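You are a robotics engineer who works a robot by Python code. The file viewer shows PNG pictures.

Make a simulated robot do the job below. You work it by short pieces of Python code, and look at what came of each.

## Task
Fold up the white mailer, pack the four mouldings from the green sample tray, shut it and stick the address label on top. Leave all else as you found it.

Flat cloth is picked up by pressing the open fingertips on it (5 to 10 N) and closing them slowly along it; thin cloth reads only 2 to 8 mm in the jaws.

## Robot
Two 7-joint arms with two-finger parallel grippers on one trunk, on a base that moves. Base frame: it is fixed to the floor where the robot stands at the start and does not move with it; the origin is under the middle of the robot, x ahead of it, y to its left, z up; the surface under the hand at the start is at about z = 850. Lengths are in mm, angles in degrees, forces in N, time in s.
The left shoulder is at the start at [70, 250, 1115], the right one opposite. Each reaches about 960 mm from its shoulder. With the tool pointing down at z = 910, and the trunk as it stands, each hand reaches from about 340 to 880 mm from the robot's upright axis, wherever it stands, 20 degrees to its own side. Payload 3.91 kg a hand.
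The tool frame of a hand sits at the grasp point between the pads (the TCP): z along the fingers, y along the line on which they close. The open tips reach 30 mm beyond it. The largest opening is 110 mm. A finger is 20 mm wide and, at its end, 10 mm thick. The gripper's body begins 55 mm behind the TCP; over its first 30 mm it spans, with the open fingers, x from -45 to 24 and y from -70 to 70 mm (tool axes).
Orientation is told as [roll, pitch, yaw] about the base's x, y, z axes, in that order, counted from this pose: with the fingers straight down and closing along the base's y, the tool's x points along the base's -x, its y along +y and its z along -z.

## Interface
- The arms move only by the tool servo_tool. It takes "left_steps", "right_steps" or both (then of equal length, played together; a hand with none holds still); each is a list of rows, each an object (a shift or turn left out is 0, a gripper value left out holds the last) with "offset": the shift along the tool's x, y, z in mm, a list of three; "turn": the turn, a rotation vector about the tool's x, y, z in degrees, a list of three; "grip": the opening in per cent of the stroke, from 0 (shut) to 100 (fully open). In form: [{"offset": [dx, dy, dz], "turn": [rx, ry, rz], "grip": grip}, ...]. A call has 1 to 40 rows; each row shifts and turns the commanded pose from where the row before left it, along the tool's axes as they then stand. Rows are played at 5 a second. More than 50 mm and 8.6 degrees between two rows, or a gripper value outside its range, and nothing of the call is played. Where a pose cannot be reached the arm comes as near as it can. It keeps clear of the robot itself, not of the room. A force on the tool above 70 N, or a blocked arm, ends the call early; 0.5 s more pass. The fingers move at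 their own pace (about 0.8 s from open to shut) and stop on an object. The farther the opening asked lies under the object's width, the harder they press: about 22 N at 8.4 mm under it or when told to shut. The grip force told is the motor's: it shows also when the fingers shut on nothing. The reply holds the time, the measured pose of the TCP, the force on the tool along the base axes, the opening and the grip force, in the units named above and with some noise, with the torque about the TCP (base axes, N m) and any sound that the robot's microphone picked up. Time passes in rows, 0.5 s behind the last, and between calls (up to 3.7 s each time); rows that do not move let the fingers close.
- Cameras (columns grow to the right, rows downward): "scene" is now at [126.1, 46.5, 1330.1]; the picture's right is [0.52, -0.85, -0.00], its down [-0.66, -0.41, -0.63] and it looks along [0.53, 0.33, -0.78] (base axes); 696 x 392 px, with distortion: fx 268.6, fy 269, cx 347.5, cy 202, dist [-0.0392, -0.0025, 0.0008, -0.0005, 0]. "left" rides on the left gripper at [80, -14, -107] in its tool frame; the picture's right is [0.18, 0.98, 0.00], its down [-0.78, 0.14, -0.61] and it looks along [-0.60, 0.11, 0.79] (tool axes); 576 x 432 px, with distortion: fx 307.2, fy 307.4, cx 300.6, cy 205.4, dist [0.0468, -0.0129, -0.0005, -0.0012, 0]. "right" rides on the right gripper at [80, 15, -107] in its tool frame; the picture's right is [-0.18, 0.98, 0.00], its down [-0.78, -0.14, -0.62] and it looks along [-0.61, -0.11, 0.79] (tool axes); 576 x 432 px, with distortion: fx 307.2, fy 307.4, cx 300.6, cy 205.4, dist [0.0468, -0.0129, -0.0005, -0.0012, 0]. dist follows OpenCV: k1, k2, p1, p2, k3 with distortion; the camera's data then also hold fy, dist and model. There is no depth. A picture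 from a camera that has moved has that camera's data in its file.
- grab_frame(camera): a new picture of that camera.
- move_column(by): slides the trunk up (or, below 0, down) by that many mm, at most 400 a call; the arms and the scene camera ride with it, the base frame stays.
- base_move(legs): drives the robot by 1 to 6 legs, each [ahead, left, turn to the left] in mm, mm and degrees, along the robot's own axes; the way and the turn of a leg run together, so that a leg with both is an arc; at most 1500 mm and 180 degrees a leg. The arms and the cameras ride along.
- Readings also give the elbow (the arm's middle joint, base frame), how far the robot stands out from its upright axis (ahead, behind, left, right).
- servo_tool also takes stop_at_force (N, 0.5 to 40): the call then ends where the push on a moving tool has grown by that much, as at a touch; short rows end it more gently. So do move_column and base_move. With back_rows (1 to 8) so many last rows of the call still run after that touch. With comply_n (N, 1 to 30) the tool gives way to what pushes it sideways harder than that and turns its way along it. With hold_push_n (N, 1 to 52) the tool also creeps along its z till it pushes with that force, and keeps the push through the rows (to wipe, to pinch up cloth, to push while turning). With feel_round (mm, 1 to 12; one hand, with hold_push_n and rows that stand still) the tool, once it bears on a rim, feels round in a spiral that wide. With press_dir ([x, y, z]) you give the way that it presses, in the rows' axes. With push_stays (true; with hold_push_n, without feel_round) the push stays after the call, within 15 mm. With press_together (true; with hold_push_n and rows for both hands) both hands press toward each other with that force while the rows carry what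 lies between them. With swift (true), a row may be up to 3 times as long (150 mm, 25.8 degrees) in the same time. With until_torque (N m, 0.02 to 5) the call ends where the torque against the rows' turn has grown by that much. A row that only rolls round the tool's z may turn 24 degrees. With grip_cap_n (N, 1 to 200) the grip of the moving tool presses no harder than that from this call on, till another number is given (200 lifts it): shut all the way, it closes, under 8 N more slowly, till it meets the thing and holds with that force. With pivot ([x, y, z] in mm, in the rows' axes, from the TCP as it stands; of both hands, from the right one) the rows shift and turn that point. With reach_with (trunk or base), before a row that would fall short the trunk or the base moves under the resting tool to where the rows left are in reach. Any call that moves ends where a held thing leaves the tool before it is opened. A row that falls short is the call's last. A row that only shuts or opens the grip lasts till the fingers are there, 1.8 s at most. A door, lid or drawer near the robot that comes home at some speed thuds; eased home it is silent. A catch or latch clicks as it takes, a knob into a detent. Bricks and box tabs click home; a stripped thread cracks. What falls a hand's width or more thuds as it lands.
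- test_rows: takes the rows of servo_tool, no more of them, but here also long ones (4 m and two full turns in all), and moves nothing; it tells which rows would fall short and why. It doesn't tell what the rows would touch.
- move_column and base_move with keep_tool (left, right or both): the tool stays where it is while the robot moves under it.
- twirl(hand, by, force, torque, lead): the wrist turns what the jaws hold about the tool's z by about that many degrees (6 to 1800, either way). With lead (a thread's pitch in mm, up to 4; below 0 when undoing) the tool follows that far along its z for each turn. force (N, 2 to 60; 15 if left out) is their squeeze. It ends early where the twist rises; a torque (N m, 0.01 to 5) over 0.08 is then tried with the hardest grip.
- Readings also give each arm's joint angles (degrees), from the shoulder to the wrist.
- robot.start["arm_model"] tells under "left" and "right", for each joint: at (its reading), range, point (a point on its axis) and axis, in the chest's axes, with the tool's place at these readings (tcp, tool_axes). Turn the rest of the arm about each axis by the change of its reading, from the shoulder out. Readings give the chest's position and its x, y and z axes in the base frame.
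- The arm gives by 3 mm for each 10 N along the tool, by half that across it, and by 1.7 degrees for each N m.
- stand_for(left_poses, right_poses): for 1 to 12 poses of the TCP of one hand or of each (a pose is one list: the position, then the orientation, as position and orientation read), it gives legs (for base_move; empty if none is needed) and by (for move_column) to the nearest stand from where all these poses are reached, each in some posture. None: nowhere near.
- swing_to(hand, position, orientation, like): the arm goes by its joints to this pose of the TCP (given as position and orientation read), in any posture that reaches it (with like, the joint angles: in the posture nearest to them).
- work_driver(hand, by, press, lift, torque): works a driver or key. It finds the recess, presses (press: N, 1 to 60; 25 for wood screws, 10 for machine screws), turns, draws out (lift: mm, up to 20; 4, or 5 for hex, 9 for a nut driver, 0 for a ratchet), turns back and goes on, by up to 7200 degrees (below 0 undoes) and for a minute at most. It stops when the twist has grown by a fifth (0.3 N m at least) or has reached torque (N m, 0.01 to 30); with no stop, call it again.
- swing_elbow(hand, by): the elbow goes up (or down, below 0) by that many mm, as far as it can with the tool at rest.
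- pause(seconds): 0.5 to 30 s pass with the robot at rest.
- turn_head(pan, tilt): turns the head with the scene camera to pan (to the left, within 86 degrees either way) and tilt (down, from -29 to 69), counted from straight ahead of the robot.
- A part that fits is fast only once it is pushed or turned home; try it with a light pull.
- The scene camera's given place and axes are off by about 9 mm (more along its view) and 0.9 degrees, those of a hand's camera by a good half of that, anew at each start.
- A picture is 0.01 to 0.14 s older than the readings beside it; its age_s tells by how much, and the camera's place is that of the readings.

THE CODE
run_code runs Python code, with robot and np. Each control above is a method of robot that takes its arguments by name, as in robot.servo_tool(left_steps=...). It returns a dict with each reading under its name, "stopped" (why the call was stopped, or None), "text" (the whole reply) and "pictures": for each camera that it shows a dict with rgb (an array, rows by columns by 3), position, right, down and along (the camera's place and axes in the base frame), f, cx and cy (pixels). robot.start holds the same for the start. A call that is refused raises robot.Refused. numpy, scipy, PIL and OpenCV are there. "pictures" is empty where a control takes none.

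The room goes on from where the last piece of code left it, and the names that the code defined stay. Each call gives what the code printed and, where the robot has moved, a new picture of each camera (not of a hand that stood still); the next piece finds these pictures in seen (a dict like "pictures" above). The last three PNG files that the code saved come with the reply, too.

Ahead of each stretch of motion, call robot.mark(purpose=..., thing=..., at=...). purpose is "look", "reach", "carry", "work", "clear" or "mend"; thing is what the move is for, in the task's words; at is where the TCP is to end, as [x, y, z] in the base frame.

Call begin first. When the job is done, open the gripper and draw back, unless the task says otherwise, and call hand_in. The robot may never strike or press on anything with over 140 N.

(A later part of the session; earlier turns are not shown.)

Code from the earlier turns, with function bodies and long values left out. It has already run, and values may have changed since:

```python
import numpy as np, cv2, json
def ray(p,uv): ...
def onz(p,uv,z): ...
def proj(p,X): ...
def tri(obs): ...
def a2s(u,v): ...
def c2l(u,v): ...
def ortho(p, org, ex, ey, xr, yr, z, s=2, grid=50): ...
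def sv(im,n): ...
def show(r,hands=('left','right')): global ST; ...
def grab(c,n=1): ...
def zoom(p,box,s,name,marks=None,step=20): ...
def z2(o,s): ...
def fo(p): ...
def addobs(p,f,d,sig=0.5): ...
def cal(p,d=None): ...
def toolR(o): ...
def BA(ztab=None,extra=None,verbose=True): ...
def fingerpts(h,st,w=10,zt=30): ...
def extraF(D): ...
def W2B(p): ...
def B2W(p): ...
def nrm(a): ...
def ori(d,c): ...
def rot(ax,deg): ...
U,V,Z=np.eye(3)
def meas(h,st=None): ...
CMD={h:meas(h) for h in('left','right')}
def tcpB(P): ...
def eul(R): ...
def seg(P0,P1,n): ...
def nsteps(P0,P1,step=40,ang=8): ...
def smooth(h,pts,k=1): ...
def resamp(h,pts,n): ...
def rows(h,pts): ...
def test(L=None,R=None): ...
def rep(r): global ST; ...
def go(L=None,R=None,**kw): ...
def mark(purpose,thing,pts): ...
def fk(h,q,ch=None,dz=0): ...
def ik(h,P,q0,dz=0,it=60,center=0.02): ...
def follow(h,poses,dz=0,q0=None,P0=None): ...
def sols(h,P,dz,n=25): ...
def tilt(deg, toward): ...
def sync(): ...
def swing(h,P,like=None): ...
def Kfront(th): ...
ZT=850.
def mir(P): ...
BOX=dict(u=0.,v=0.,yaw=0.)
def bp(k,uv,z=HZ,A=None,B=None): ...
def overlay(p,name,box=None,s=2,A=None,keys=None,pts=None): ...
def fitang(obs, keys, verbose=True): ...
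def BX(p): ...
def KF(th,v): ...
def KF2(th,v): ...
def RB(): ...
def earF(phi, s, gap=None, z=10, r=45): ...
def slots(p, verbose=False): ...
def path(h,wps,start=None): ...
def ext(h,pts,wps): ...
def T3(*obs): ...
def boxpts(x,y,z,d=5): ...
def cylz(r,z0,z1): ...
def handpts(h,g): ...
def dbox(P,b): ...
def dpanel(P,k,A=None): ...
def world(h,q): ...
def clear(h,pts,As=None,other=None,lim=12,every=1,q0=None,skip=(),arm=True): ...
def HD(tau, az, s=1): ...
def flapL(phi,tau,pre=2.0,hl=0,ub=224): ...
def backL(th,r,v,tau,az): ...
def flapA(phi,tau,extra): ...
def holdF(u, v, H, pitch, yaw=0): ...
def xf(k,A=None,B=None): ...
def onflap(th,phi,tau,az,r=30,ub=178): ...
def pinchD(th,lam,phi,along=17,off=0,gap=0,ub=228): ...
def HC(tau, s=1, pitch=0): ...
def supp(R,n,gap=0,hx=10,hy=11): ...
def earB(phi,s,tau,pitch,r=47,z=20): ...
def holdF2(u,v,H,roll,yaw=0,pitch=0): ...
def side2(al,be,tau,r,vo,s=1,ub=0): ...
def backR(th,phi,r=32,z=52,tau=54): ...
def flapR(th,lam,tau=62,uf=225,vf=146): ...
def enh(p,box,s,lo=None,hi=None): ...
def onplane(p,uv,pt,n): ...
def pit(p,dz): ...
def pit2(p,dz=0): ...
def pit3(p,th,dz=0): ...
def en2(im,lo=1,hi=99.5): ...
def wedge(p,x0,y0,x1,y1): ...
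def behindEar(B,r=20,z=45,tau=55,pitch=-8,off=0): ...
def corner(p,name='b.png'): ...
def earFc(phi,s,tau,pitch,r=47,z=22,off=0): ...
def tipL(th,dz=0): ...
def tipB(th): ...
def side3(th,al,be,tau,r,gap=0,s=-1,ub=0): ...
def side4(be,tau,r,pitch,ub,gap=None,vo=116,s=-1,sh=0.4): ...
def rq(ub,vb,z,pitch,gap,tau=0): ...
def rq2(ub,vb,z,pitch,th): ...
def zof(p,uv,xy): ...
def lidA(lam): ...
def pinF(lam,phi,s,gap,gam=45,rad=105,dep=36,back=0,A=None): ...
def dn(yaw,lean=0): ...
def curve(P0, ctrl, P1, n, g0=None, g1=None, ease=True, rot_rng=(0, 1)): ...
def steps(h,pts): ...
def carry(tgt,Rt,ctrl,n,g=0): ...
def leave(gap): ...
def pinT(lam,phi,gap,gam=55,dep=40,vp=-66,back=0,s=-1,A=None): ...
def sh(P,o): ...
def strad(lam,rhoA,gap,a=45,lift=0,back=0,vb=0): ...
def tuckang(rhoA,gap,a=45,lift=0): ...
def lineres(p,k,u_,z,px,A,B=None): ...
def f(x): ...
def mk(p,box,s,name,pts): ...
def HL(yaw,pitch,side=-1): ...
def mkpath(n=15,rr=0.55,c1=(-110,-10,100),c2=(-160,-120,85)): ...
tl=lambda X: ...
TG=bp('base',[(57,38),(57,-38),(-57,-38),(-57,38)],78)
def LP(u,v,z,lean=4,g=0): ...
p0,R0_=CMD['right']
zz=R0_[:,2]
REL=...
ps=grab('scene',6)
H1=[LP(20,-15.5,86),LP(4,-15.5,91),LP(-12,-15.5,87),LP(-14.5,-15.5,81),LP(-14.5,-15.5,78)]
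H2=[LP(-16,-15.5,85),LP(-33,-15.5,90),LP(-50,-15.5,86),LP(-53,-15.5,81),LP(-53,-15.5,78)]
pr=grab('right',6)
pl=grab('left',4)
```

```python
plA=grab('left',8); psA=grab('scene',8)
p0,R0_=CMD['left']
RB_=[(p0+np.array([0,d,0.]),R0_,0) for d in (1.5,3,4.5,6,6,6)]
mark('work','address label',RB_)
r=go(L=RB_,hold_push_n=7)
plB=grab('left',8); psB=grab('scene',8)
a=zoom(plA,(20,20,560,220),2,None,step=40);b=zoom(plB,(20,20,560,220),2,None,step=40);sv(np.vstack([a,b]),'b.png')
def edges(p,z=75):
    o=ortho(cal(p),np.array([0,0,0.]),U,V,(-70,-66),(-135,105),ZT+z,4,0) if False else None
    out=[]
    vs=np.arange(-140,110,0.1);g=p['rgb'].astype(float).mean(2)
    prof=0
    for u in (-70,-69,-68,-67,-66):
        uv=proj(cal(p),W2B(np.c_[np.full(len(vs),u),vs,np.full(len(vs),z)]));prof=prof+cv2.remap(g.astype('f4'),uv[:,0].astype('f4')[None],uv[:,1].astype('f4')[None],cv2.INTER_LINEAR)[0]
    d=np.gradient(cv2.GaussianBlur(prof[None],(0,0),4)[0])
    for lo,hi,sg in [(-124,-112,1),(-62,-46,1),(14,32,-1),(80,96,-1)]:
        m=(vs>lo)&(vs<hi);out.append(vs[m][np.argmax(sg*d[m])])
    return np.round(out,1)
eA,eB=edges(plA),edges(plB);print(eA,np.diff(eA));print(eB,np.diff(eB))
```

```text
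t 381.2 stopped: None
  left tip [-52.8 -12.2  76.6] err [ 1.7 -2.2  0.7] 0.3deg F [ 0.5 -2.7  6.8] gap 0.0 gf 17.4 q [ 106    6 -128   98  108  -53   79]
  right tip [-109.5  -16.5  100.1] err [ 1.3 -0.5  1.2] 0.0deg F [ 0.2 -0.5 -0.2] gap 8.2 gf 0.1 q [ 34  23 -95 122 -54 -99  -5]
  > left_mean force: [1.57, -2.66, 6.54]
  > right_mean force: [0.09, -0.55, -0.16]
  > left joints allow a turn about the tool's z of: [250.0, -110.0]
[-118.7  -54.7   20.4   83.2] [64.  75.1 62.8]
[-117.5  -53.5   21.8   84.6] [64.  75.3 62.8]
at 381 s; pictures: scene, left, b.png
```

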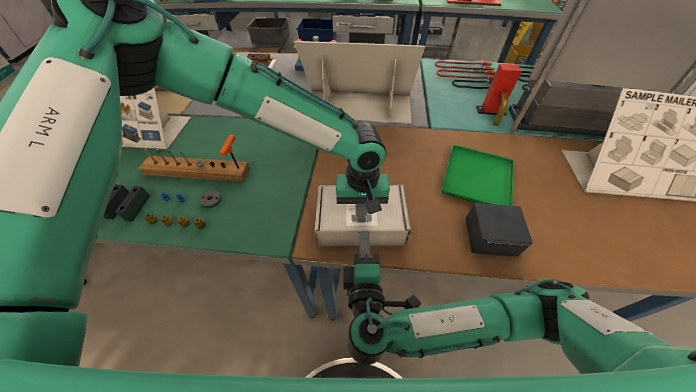

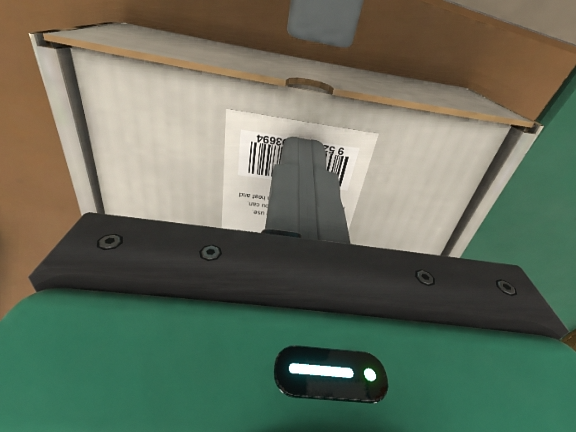

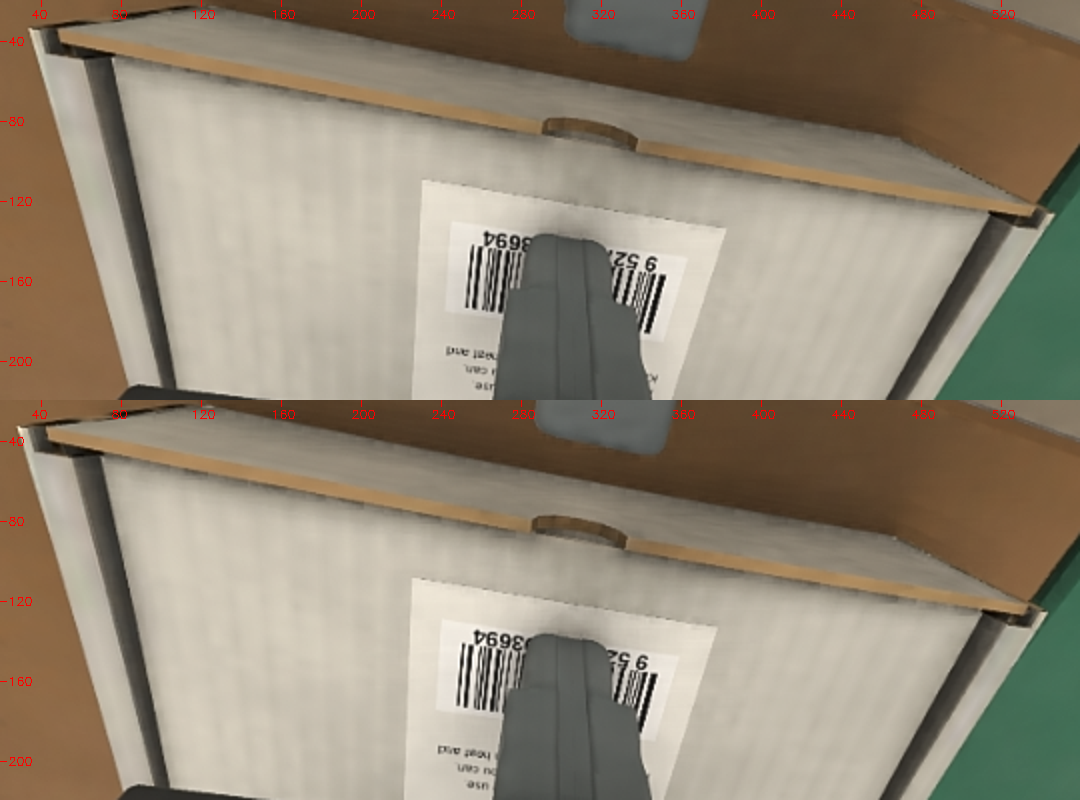

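```python
p0,R0_=CMD['left']
SM=[(p0,R0_,0)]*2+[(p0+f*np.array([81,-3,2.2]),R0_,0) for f in (0.05,0.14,0.25,0.36,0.47,0.58,0.69,0.8,0.9,0.97,1.0)]
mark('work','address label',SM)
r=go(L=SM,hold_push_n=10)
pr=grab('right',6); pl=grab('left',6); ps=grab('scene',6)
mk(pr,(260,0,420,200),5,'a.png',TG); mk(pl,(0,0,576,432),2,'b.png',TG); mk(ps,(300,160,430,280),8,'c.png',TG)
```

```text
t 384.2 stopped: None
  left tip [ 26.3 -13.   76.1] err [-1.9  2.2 -2.7] 0.4deg F [-3.7  0.3  9.6] gap 0.0 gf 18.0 q [ 101    6 -125   82  112  -60   67]
  right tip [-111.1  -15.9   99.8] err [-0.2  0.   0.9] 0.0deg F [-0.3  0.2  0.7] gap 8.2 gf 0.0 q [ 34  23 -95 122 -54 -99  -5]
  > left joints allow a turn about the tool's z of: [240.0, -120.0]
at 384 s; pictures: scene, left, a.png, b.png, c.png
```

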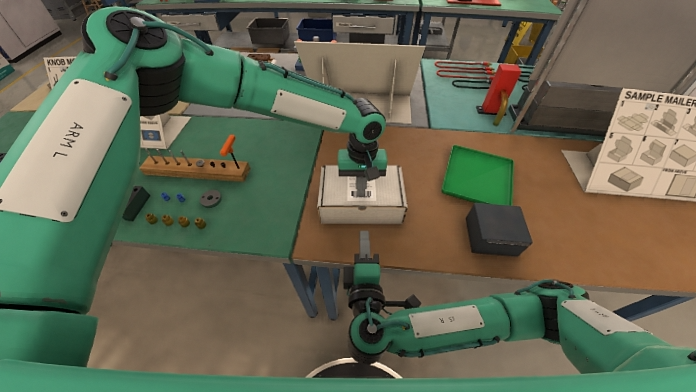

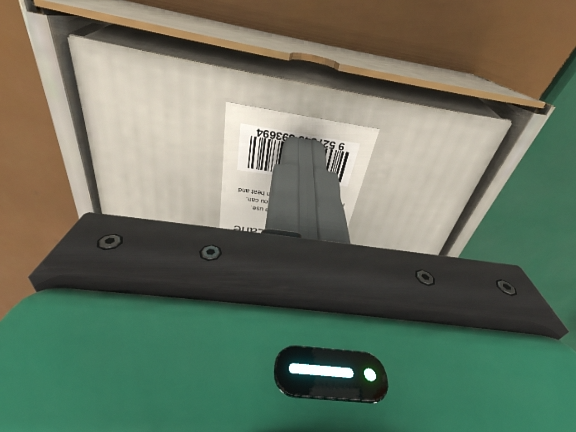

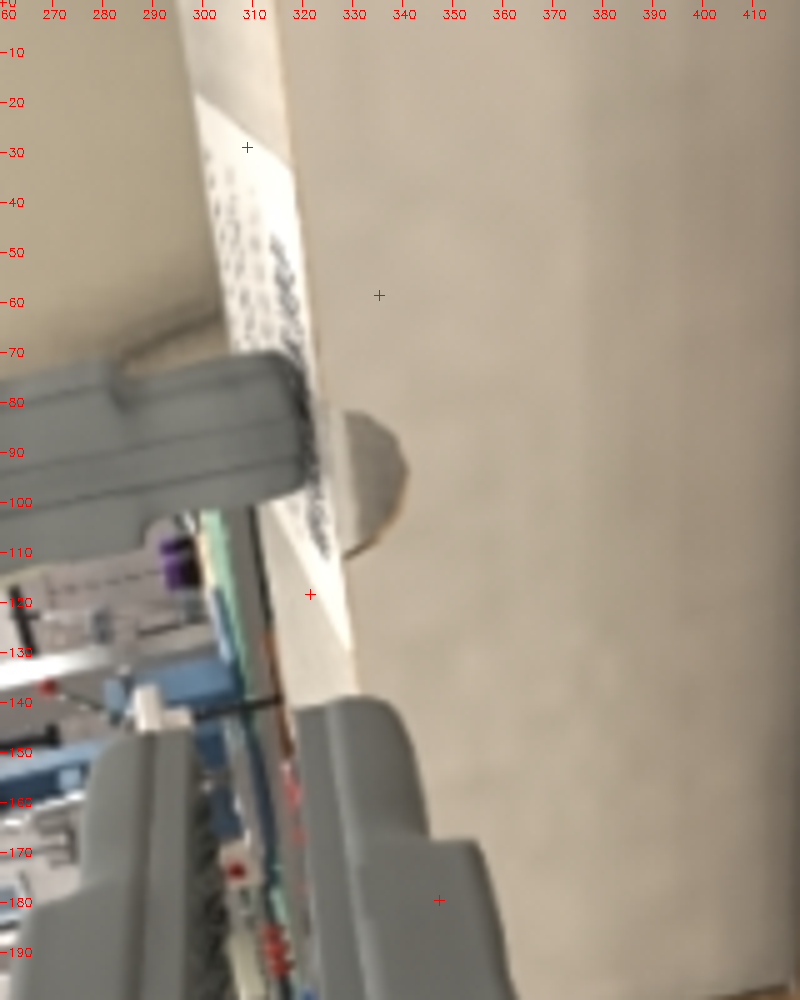

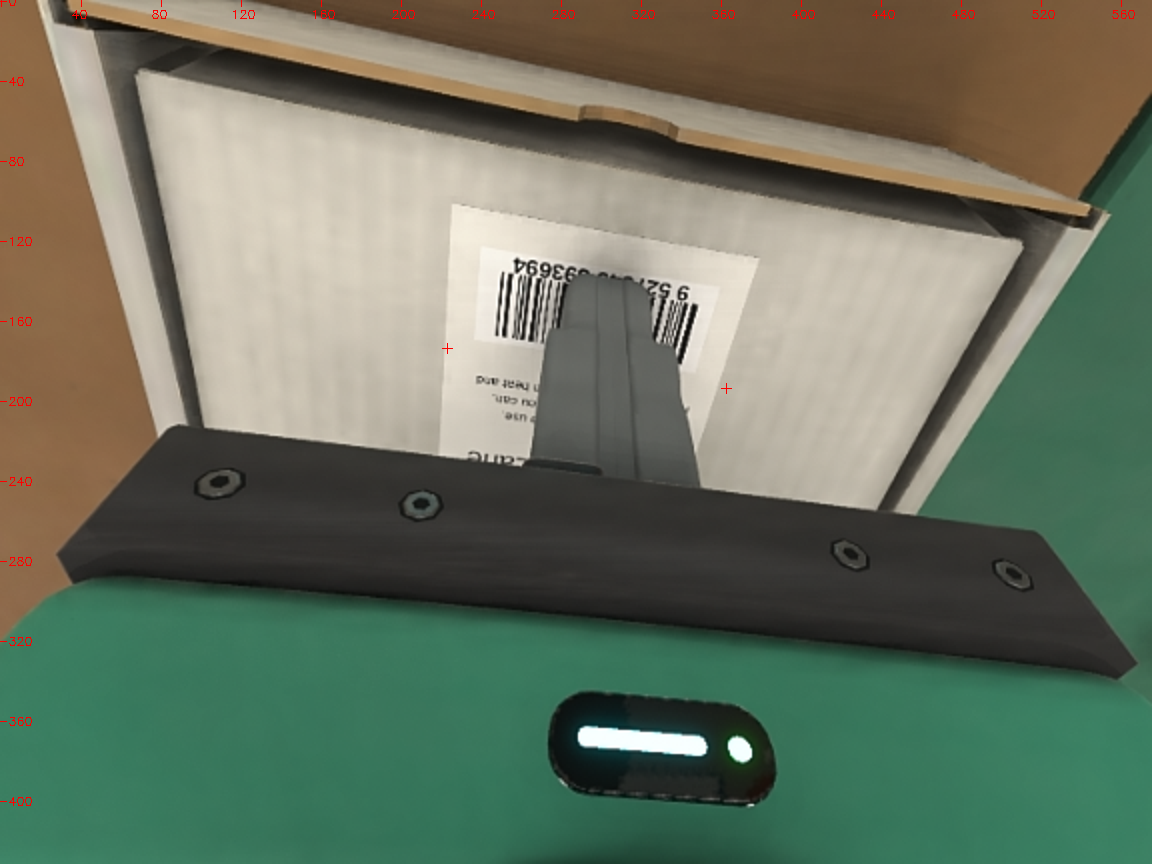

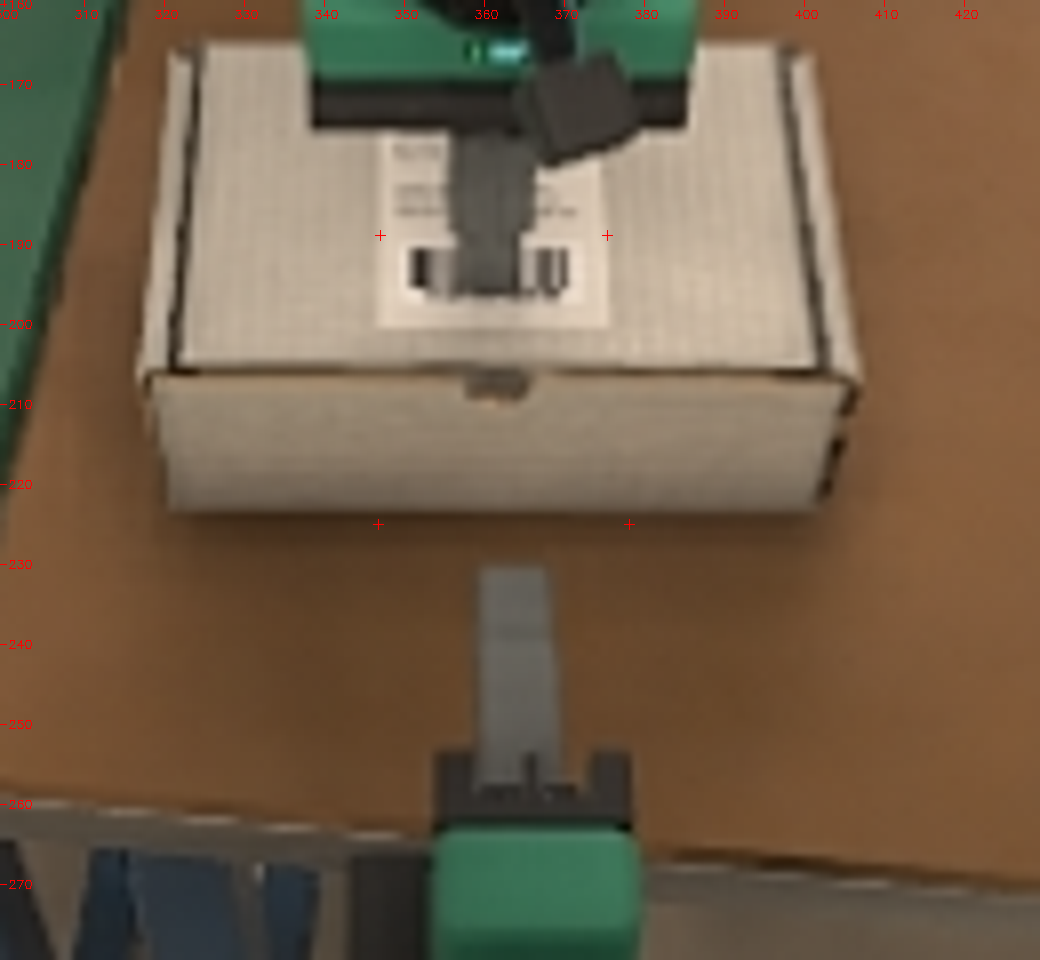

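```python
c_=cal(pl)
for nm,uv,z in [('lid front R',(68,35),73.5),('lid front L',(510,119.5),73.5),('wall in R',(100,21.5),77.5),('wall in L',(500,101),77.5),('label NR',(226,101.5),74.5),('label NL',(379,128.5),74.5)]:
    print(nm,B2W(onz(c_,uv,ZT+z)))
c_=cal(plB)
for nm,uv,z in [('before: label NR',(226,109.5),74.5),('label NL',(378,133.5),74.5),('wall in R',(100,52),77.5),('wall in L',(500,124.5),77.5)]:
    print(nm,B2W(onz(c_,uv,ZT+z)))
sv(zoom(pl,(0,0,200,120),6,None,step=20),'a.png');sv(zoom(pl,(400,60,576,180),6,None,step=20),'b.png');sv(zoom(plB,(0,0,200,120),6,None,step=20),'c.png')
```

```text
lid front R [[ -11.3 -118.4   73.5]]
lid front L [[-9.2 82.2 73.5]]
wall in R [[ -19.3 -102.9   77.5]]
wall in L [[-17.3  69.9  77.5]]
label NR [[  3.9 -54.6  74.5]]
label NL [[ 4.6 20.2 74.5]]
before: label NR [[-69.9 -53.3  74.5]]
label NL [[-70.4  21.8  74.5]]
wall in R [[ -85.7 -104.1   77.5]]
wall in L [[-84.7  76.9  77.5]]
at 384 s; pictures: a.png, b.png, c.png
```

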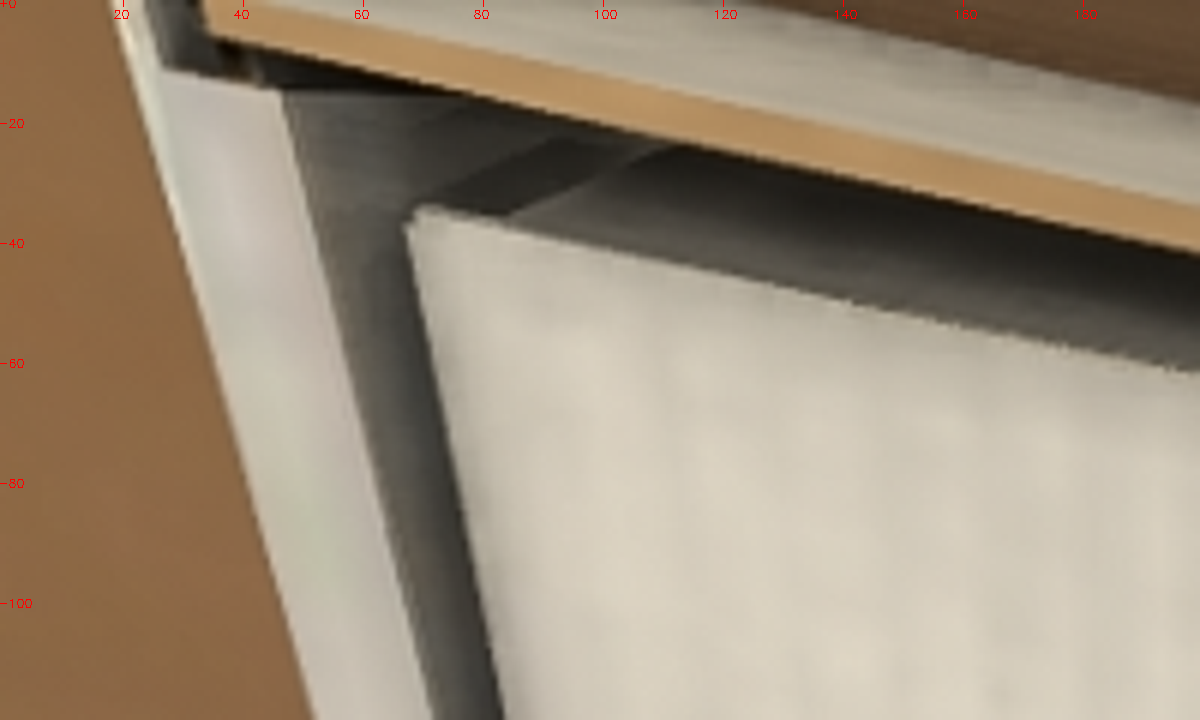

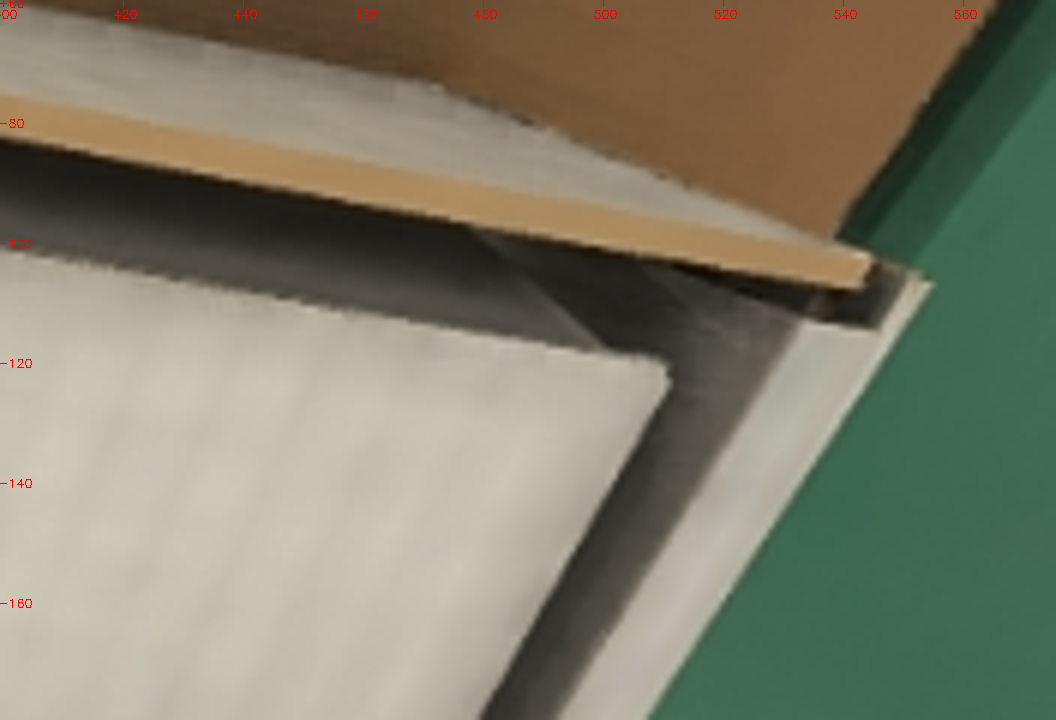

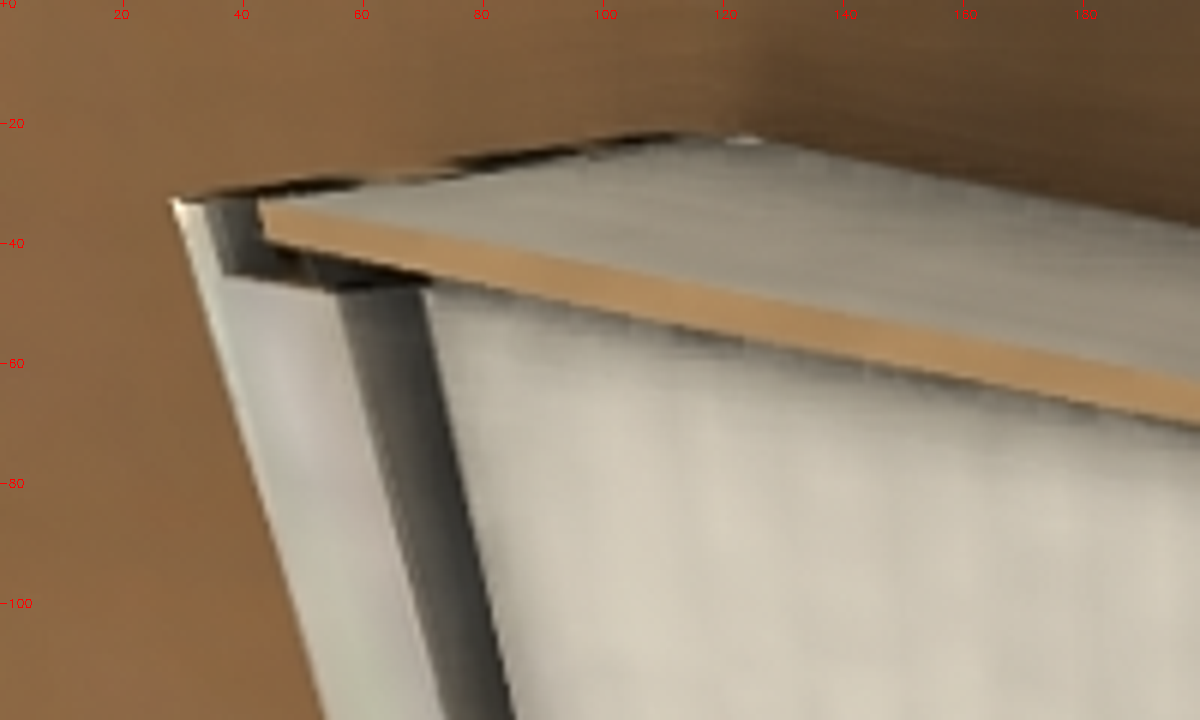

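```python
p0,R0_=CMD['left']
MB=[(p0+np.array([-d,0,0.]),R0_,0) for d in (2.5,5,7.5,9.5,11,11)]
mark('mend','white mailer: lid',MB)
r=go(L=MB,hold_push_n=10)
pr=grab('right',6); pl=grab('left',6); ps=grab('scene',6)
sv(zoom(pr,(260,0,420,200),5,None,step=20),'a.png'); sv(zoom(pl,(0,0,576,260),2,None,step=40),'b.png'); sv(zoom(ps,(300,140,430,260),8,None,step=10),'c.png')
```

```text
t 385.5 stopped: None
  left tip [ 19.7 -13.7  74.9] err [ 4.4 -0.7 -1.2] 0.6deg F [3.4 0.3 9.9] gap 0.0 gf 17.3 q [ 101    6 -125   85  110  -59   69]
  right tip [-110.5  -16.    99.6] err [ 0.3 -0.1  0.7] 0.0deg F [0.2 0.2 0.2] gap 8.2 gf 0.1 q [ 34  23 -95 122 -54 -99  -5]
  > left joints allow a turn about the tool's z of: [240.0, -120.0]
at 386 s; pictures: scene, left, a.png, b.png, c.png
```

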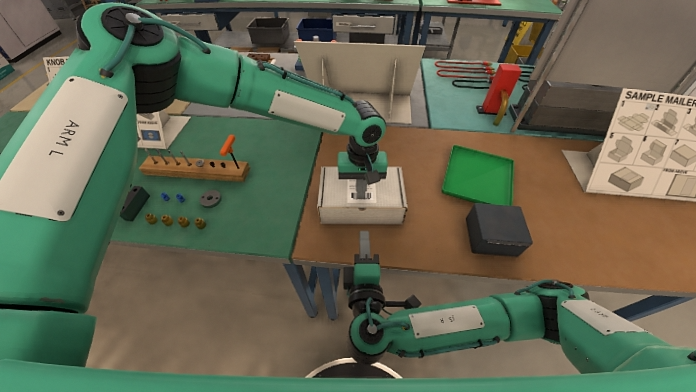

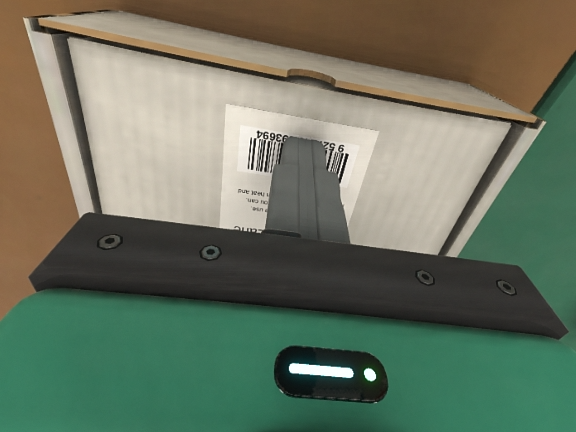

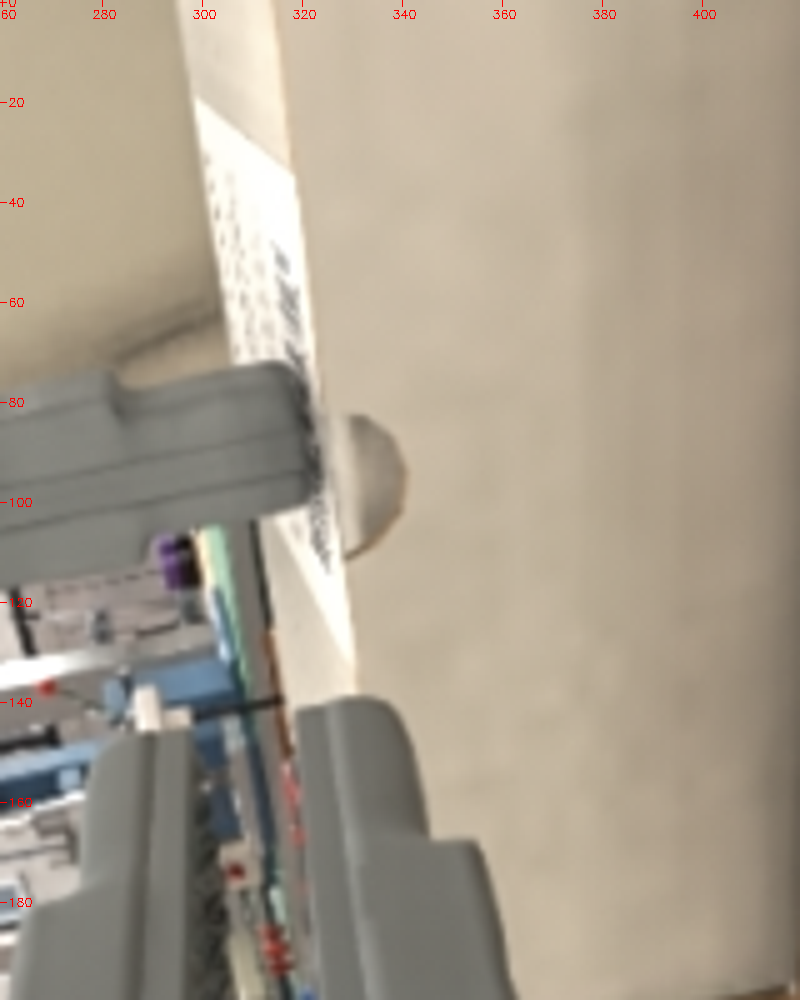

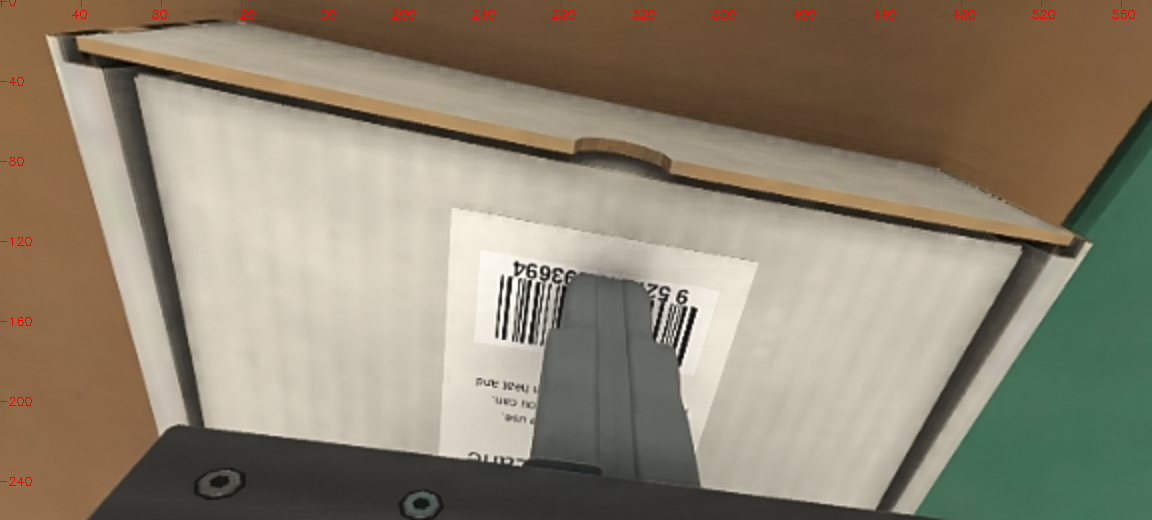

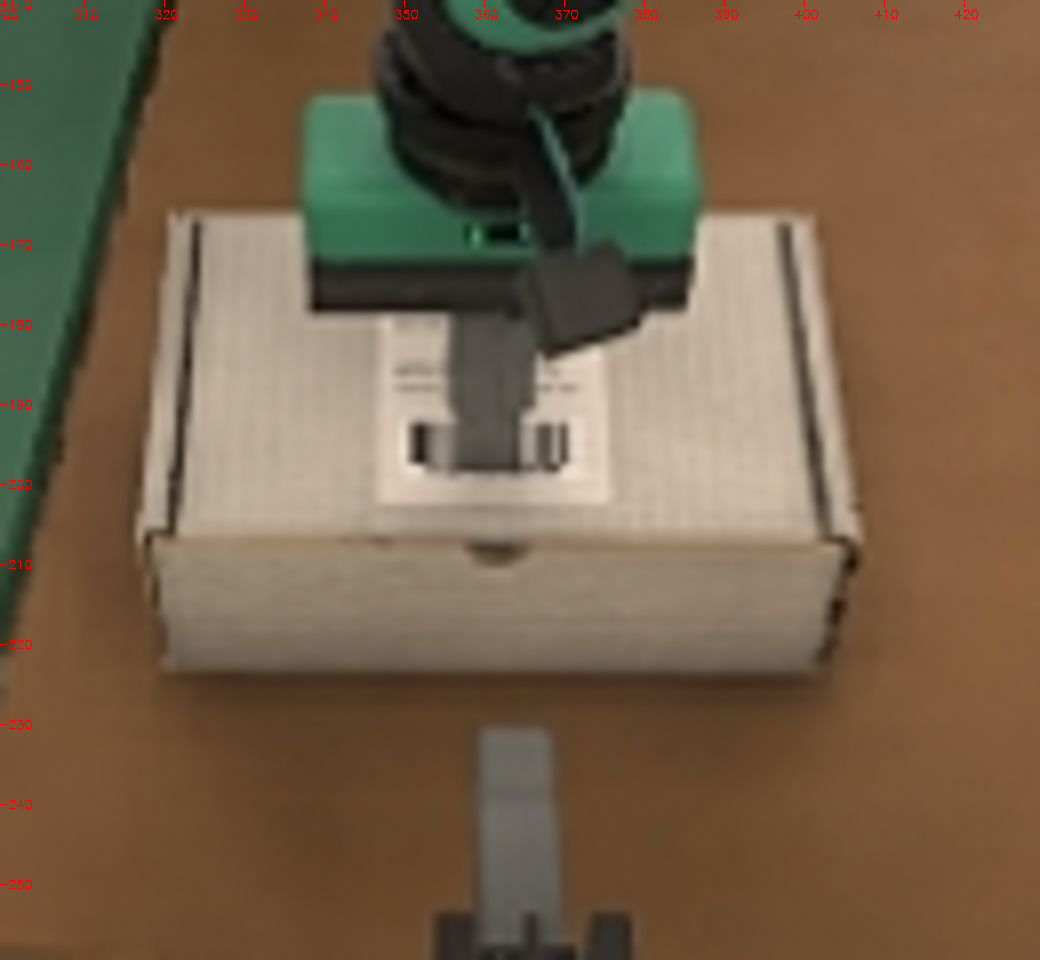

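```python
p0,R0_=CMD['left']
MB=[(p0+np.array([-d,0,0.]),R0_,0) for d in (3,8,15,23,31,38,43,45)]
mark('mend','white mailer',MB)
r=go(L=MB,hold_push_n=10)
pr=grab('right',6); pl=grab('left',6); ps=grab('scene',6)
sv(zoom(pr,(260,0,460,220),5,None,step=20),'a.png'); sv(zoom(pl,(0,0,576,260),2,None,step=40),'b.png'); sv(zoom(ps,(300,150,430,270),8,None,step=10),'c.png')
```

```text
t 387.6 stopped: None
  left tip [-25.6 -13.5  76.1] err [-0.3  0.2  1.2] 0.0deg F [ 4.9  0.5 11.3] gap 0.0 gf 17.5 q [ 103    7 -126   94  107  -57   76]
  right tip [-110.5  -15.9   99.5] err [0.4 0.  0.6] 0.0deg F [0.9 1.1 0.4] gap 8.2 gf 0.0 q [ 34  23 -95 122 -54 -99  -5]
  > left joints allow a turn about the tool's z of: [250.0, -110.0]
at 388 s; pictures: scene, left, a.png, b.png, c.png
```

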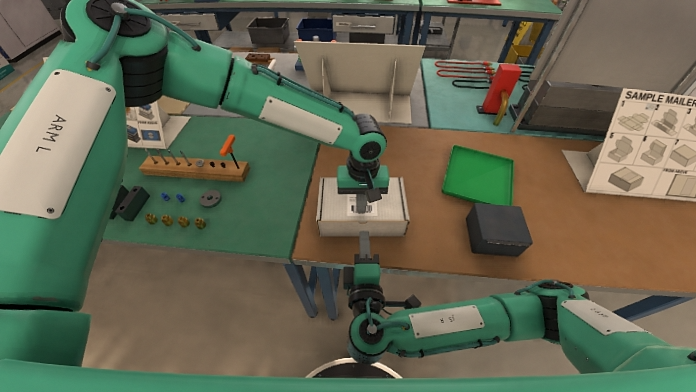

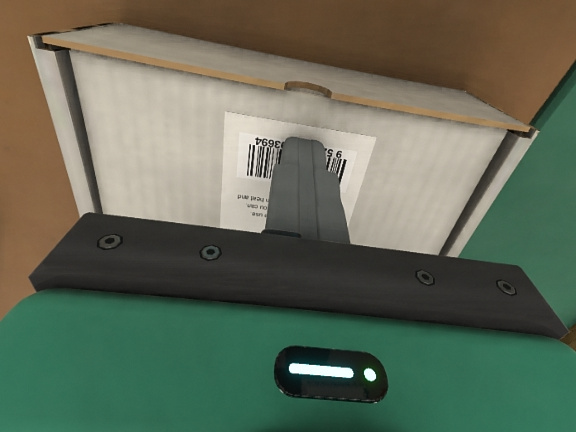

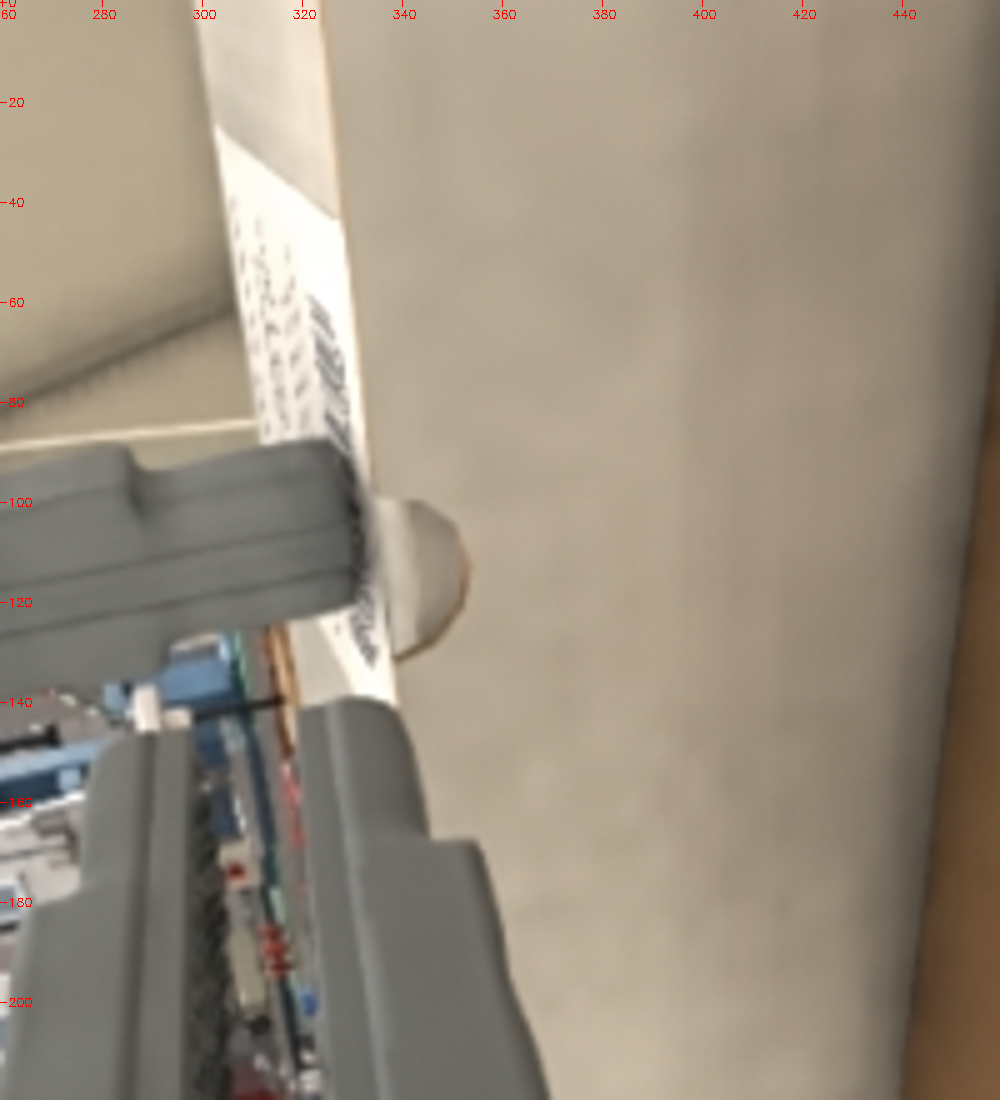

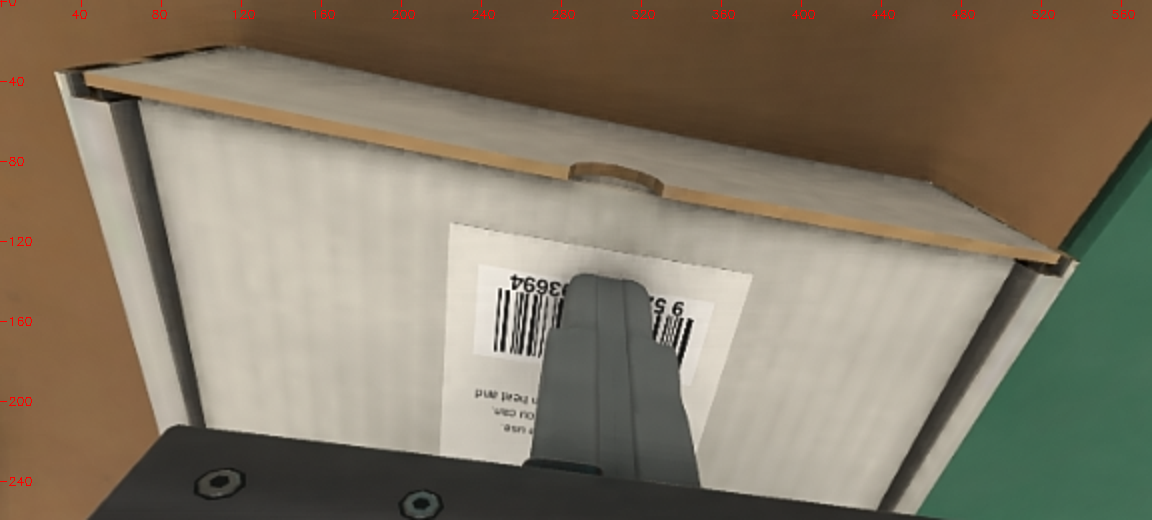

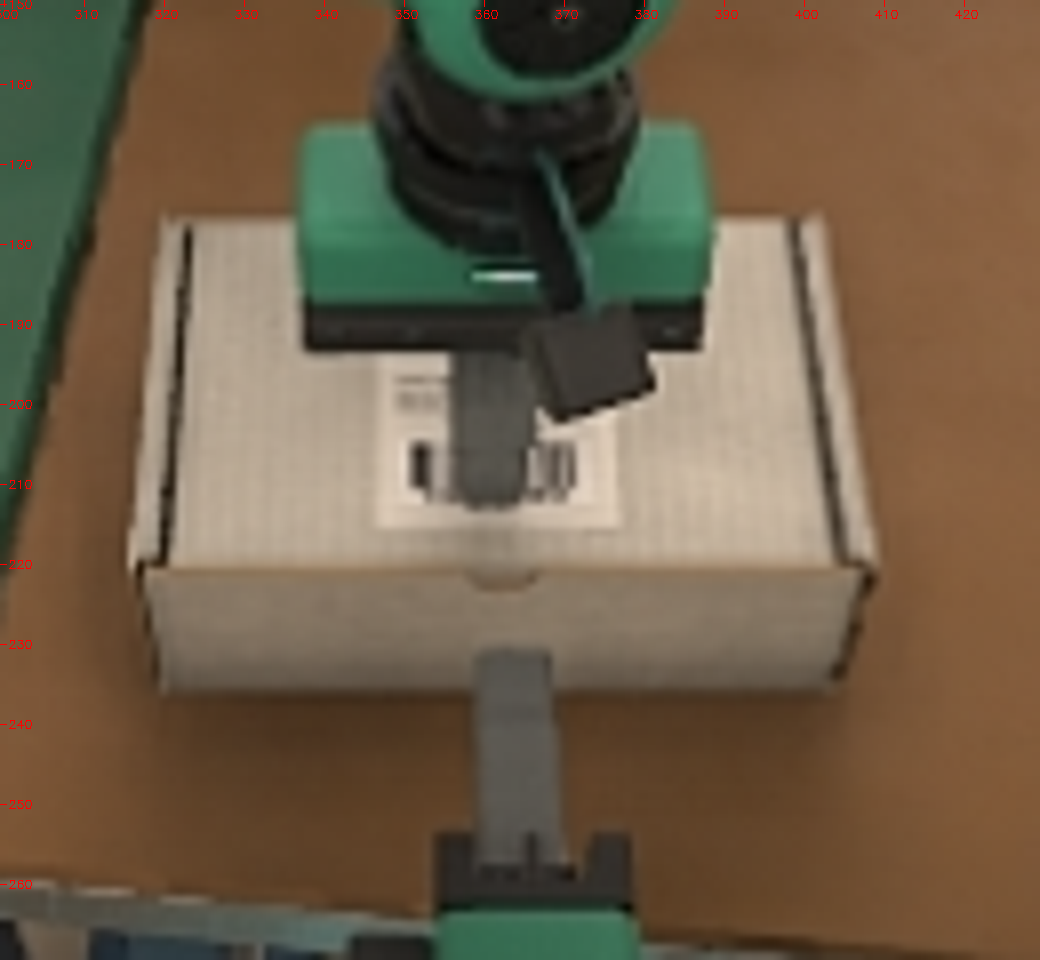

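```python
sync()
p0,R0_=CMD['left']
u1=[(p0+[0.5,0,4],R0_,0),(p0+[1,0,14],R0_,0)]
WL=u1+curve(u1[-1],[(p0[0]+3,p0[1]+5,170)],LP(25,70,215,14,80),8,g0=40,g1=80)
WR=curve((*CMD['right'],7),[(-135,-50,104)],(np.array([-140,-170,108.]),HL(12,4),80),10,g0=7,g1=80)
steps('left',WL);steps('right',WR)
BOX['u']=12
clear('right',WR,every=3);clear('left',WL[2:],every=3)
t=test(L=WL,R=WR)
if 'short' not in t['text']:
    mark('clear','white mailer',WL)
    r=go(L=WL,R=WR)
    rep(robot.pause(seconds=2))
    pr=grab('right',6); pl=grab('left',6); ps=grab('scene',8)
    sv(zoom(pr,(200,0,576,260),3,None,step=40),'a.png'); sv(zoom(pl,(0,0,460,260),3,None,step=40),'b.png'); sv(zoom(ps,(300,150,430,270),8,None,step=10),'c.png')
```

```text
left 10 max step 25.3 mm 1.3 deg
right 10 max step 20.0 mm 1.3 deg
0 [-119.  -33.  101.] q[ 33  26 -95 125 -55 -98  -4] m17 e0 
3 [-132.  -85.  105.] q[ 31  37 -96 131 -57 -91  -1] m13 e0 
6 [-138. -131.  107.] q[ 31  48 -96 134 -60 -83   5] m10 e0 
9 [-140. -170.  108.] q[ 31  57 -97 136 -63 -75  11] m8 e0 
0 [-23. -10. 115.] q[ 105   10 -122   93  110  -62   73] m25 e0 
3 [ -6.  19. 174.] q[ 106   15 -116   91  115  -72   67] m31 e0 
6 [ 18.  58. 207.] q[ 105   19 -112   86  118  -81   60] m34 e0 
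7 [ 25.  70. 215.] q[ 105   20 -111   85  118  -83   58] m32 e0 
10 every row is in reach
t 390.2 stopped: None
  left tip [ 23.6  69.5 210.4] err [-1.4 -0.5 -4.6] 0.6deg F [ 0.5  0.2 -0.3] gap 87.5 gf 0.1 q [ 110   19 -118   85  124  -79   56]
  right tip [-141.  -172.1  108.9] err [-1.  -2.1  0.9] 0.4deg F [ 0.5  0.1 -0.7] gap 87.6 gf 0.0 q [  37   57 -104  136  -62  -79   13]
  > left joints allow a turn about the tool's z of: [230.0, -130.0]
  > right joints allow a turn about the tool's z of: [160.0, -200.0]
t 392.2 stopped: None
  left tip [ 23.6  69.4 210.1] err [-1.4 -0.6 -4.9] 0.5deg F [-0.3 -0.4  0.7] gap 87.5 gf 0.1 q [ 110   19 -118   85  124  -79   56]
  right tip [-140.9 -172.   108.8] err [-0.9 -2.   0.8] 0.4deg F [-0.2 -0.4 -0.7] gap 87.6 gf 0.0 q [  37   57 -104  136  -62  -79   13]
  > left_mean force: [0.04, -0.15, -0.11]
  > right_mean force: [0.03, 0.11, -0.12]
at 392 s; pictures: scene, right, left, a.png, b.png, c.png
```

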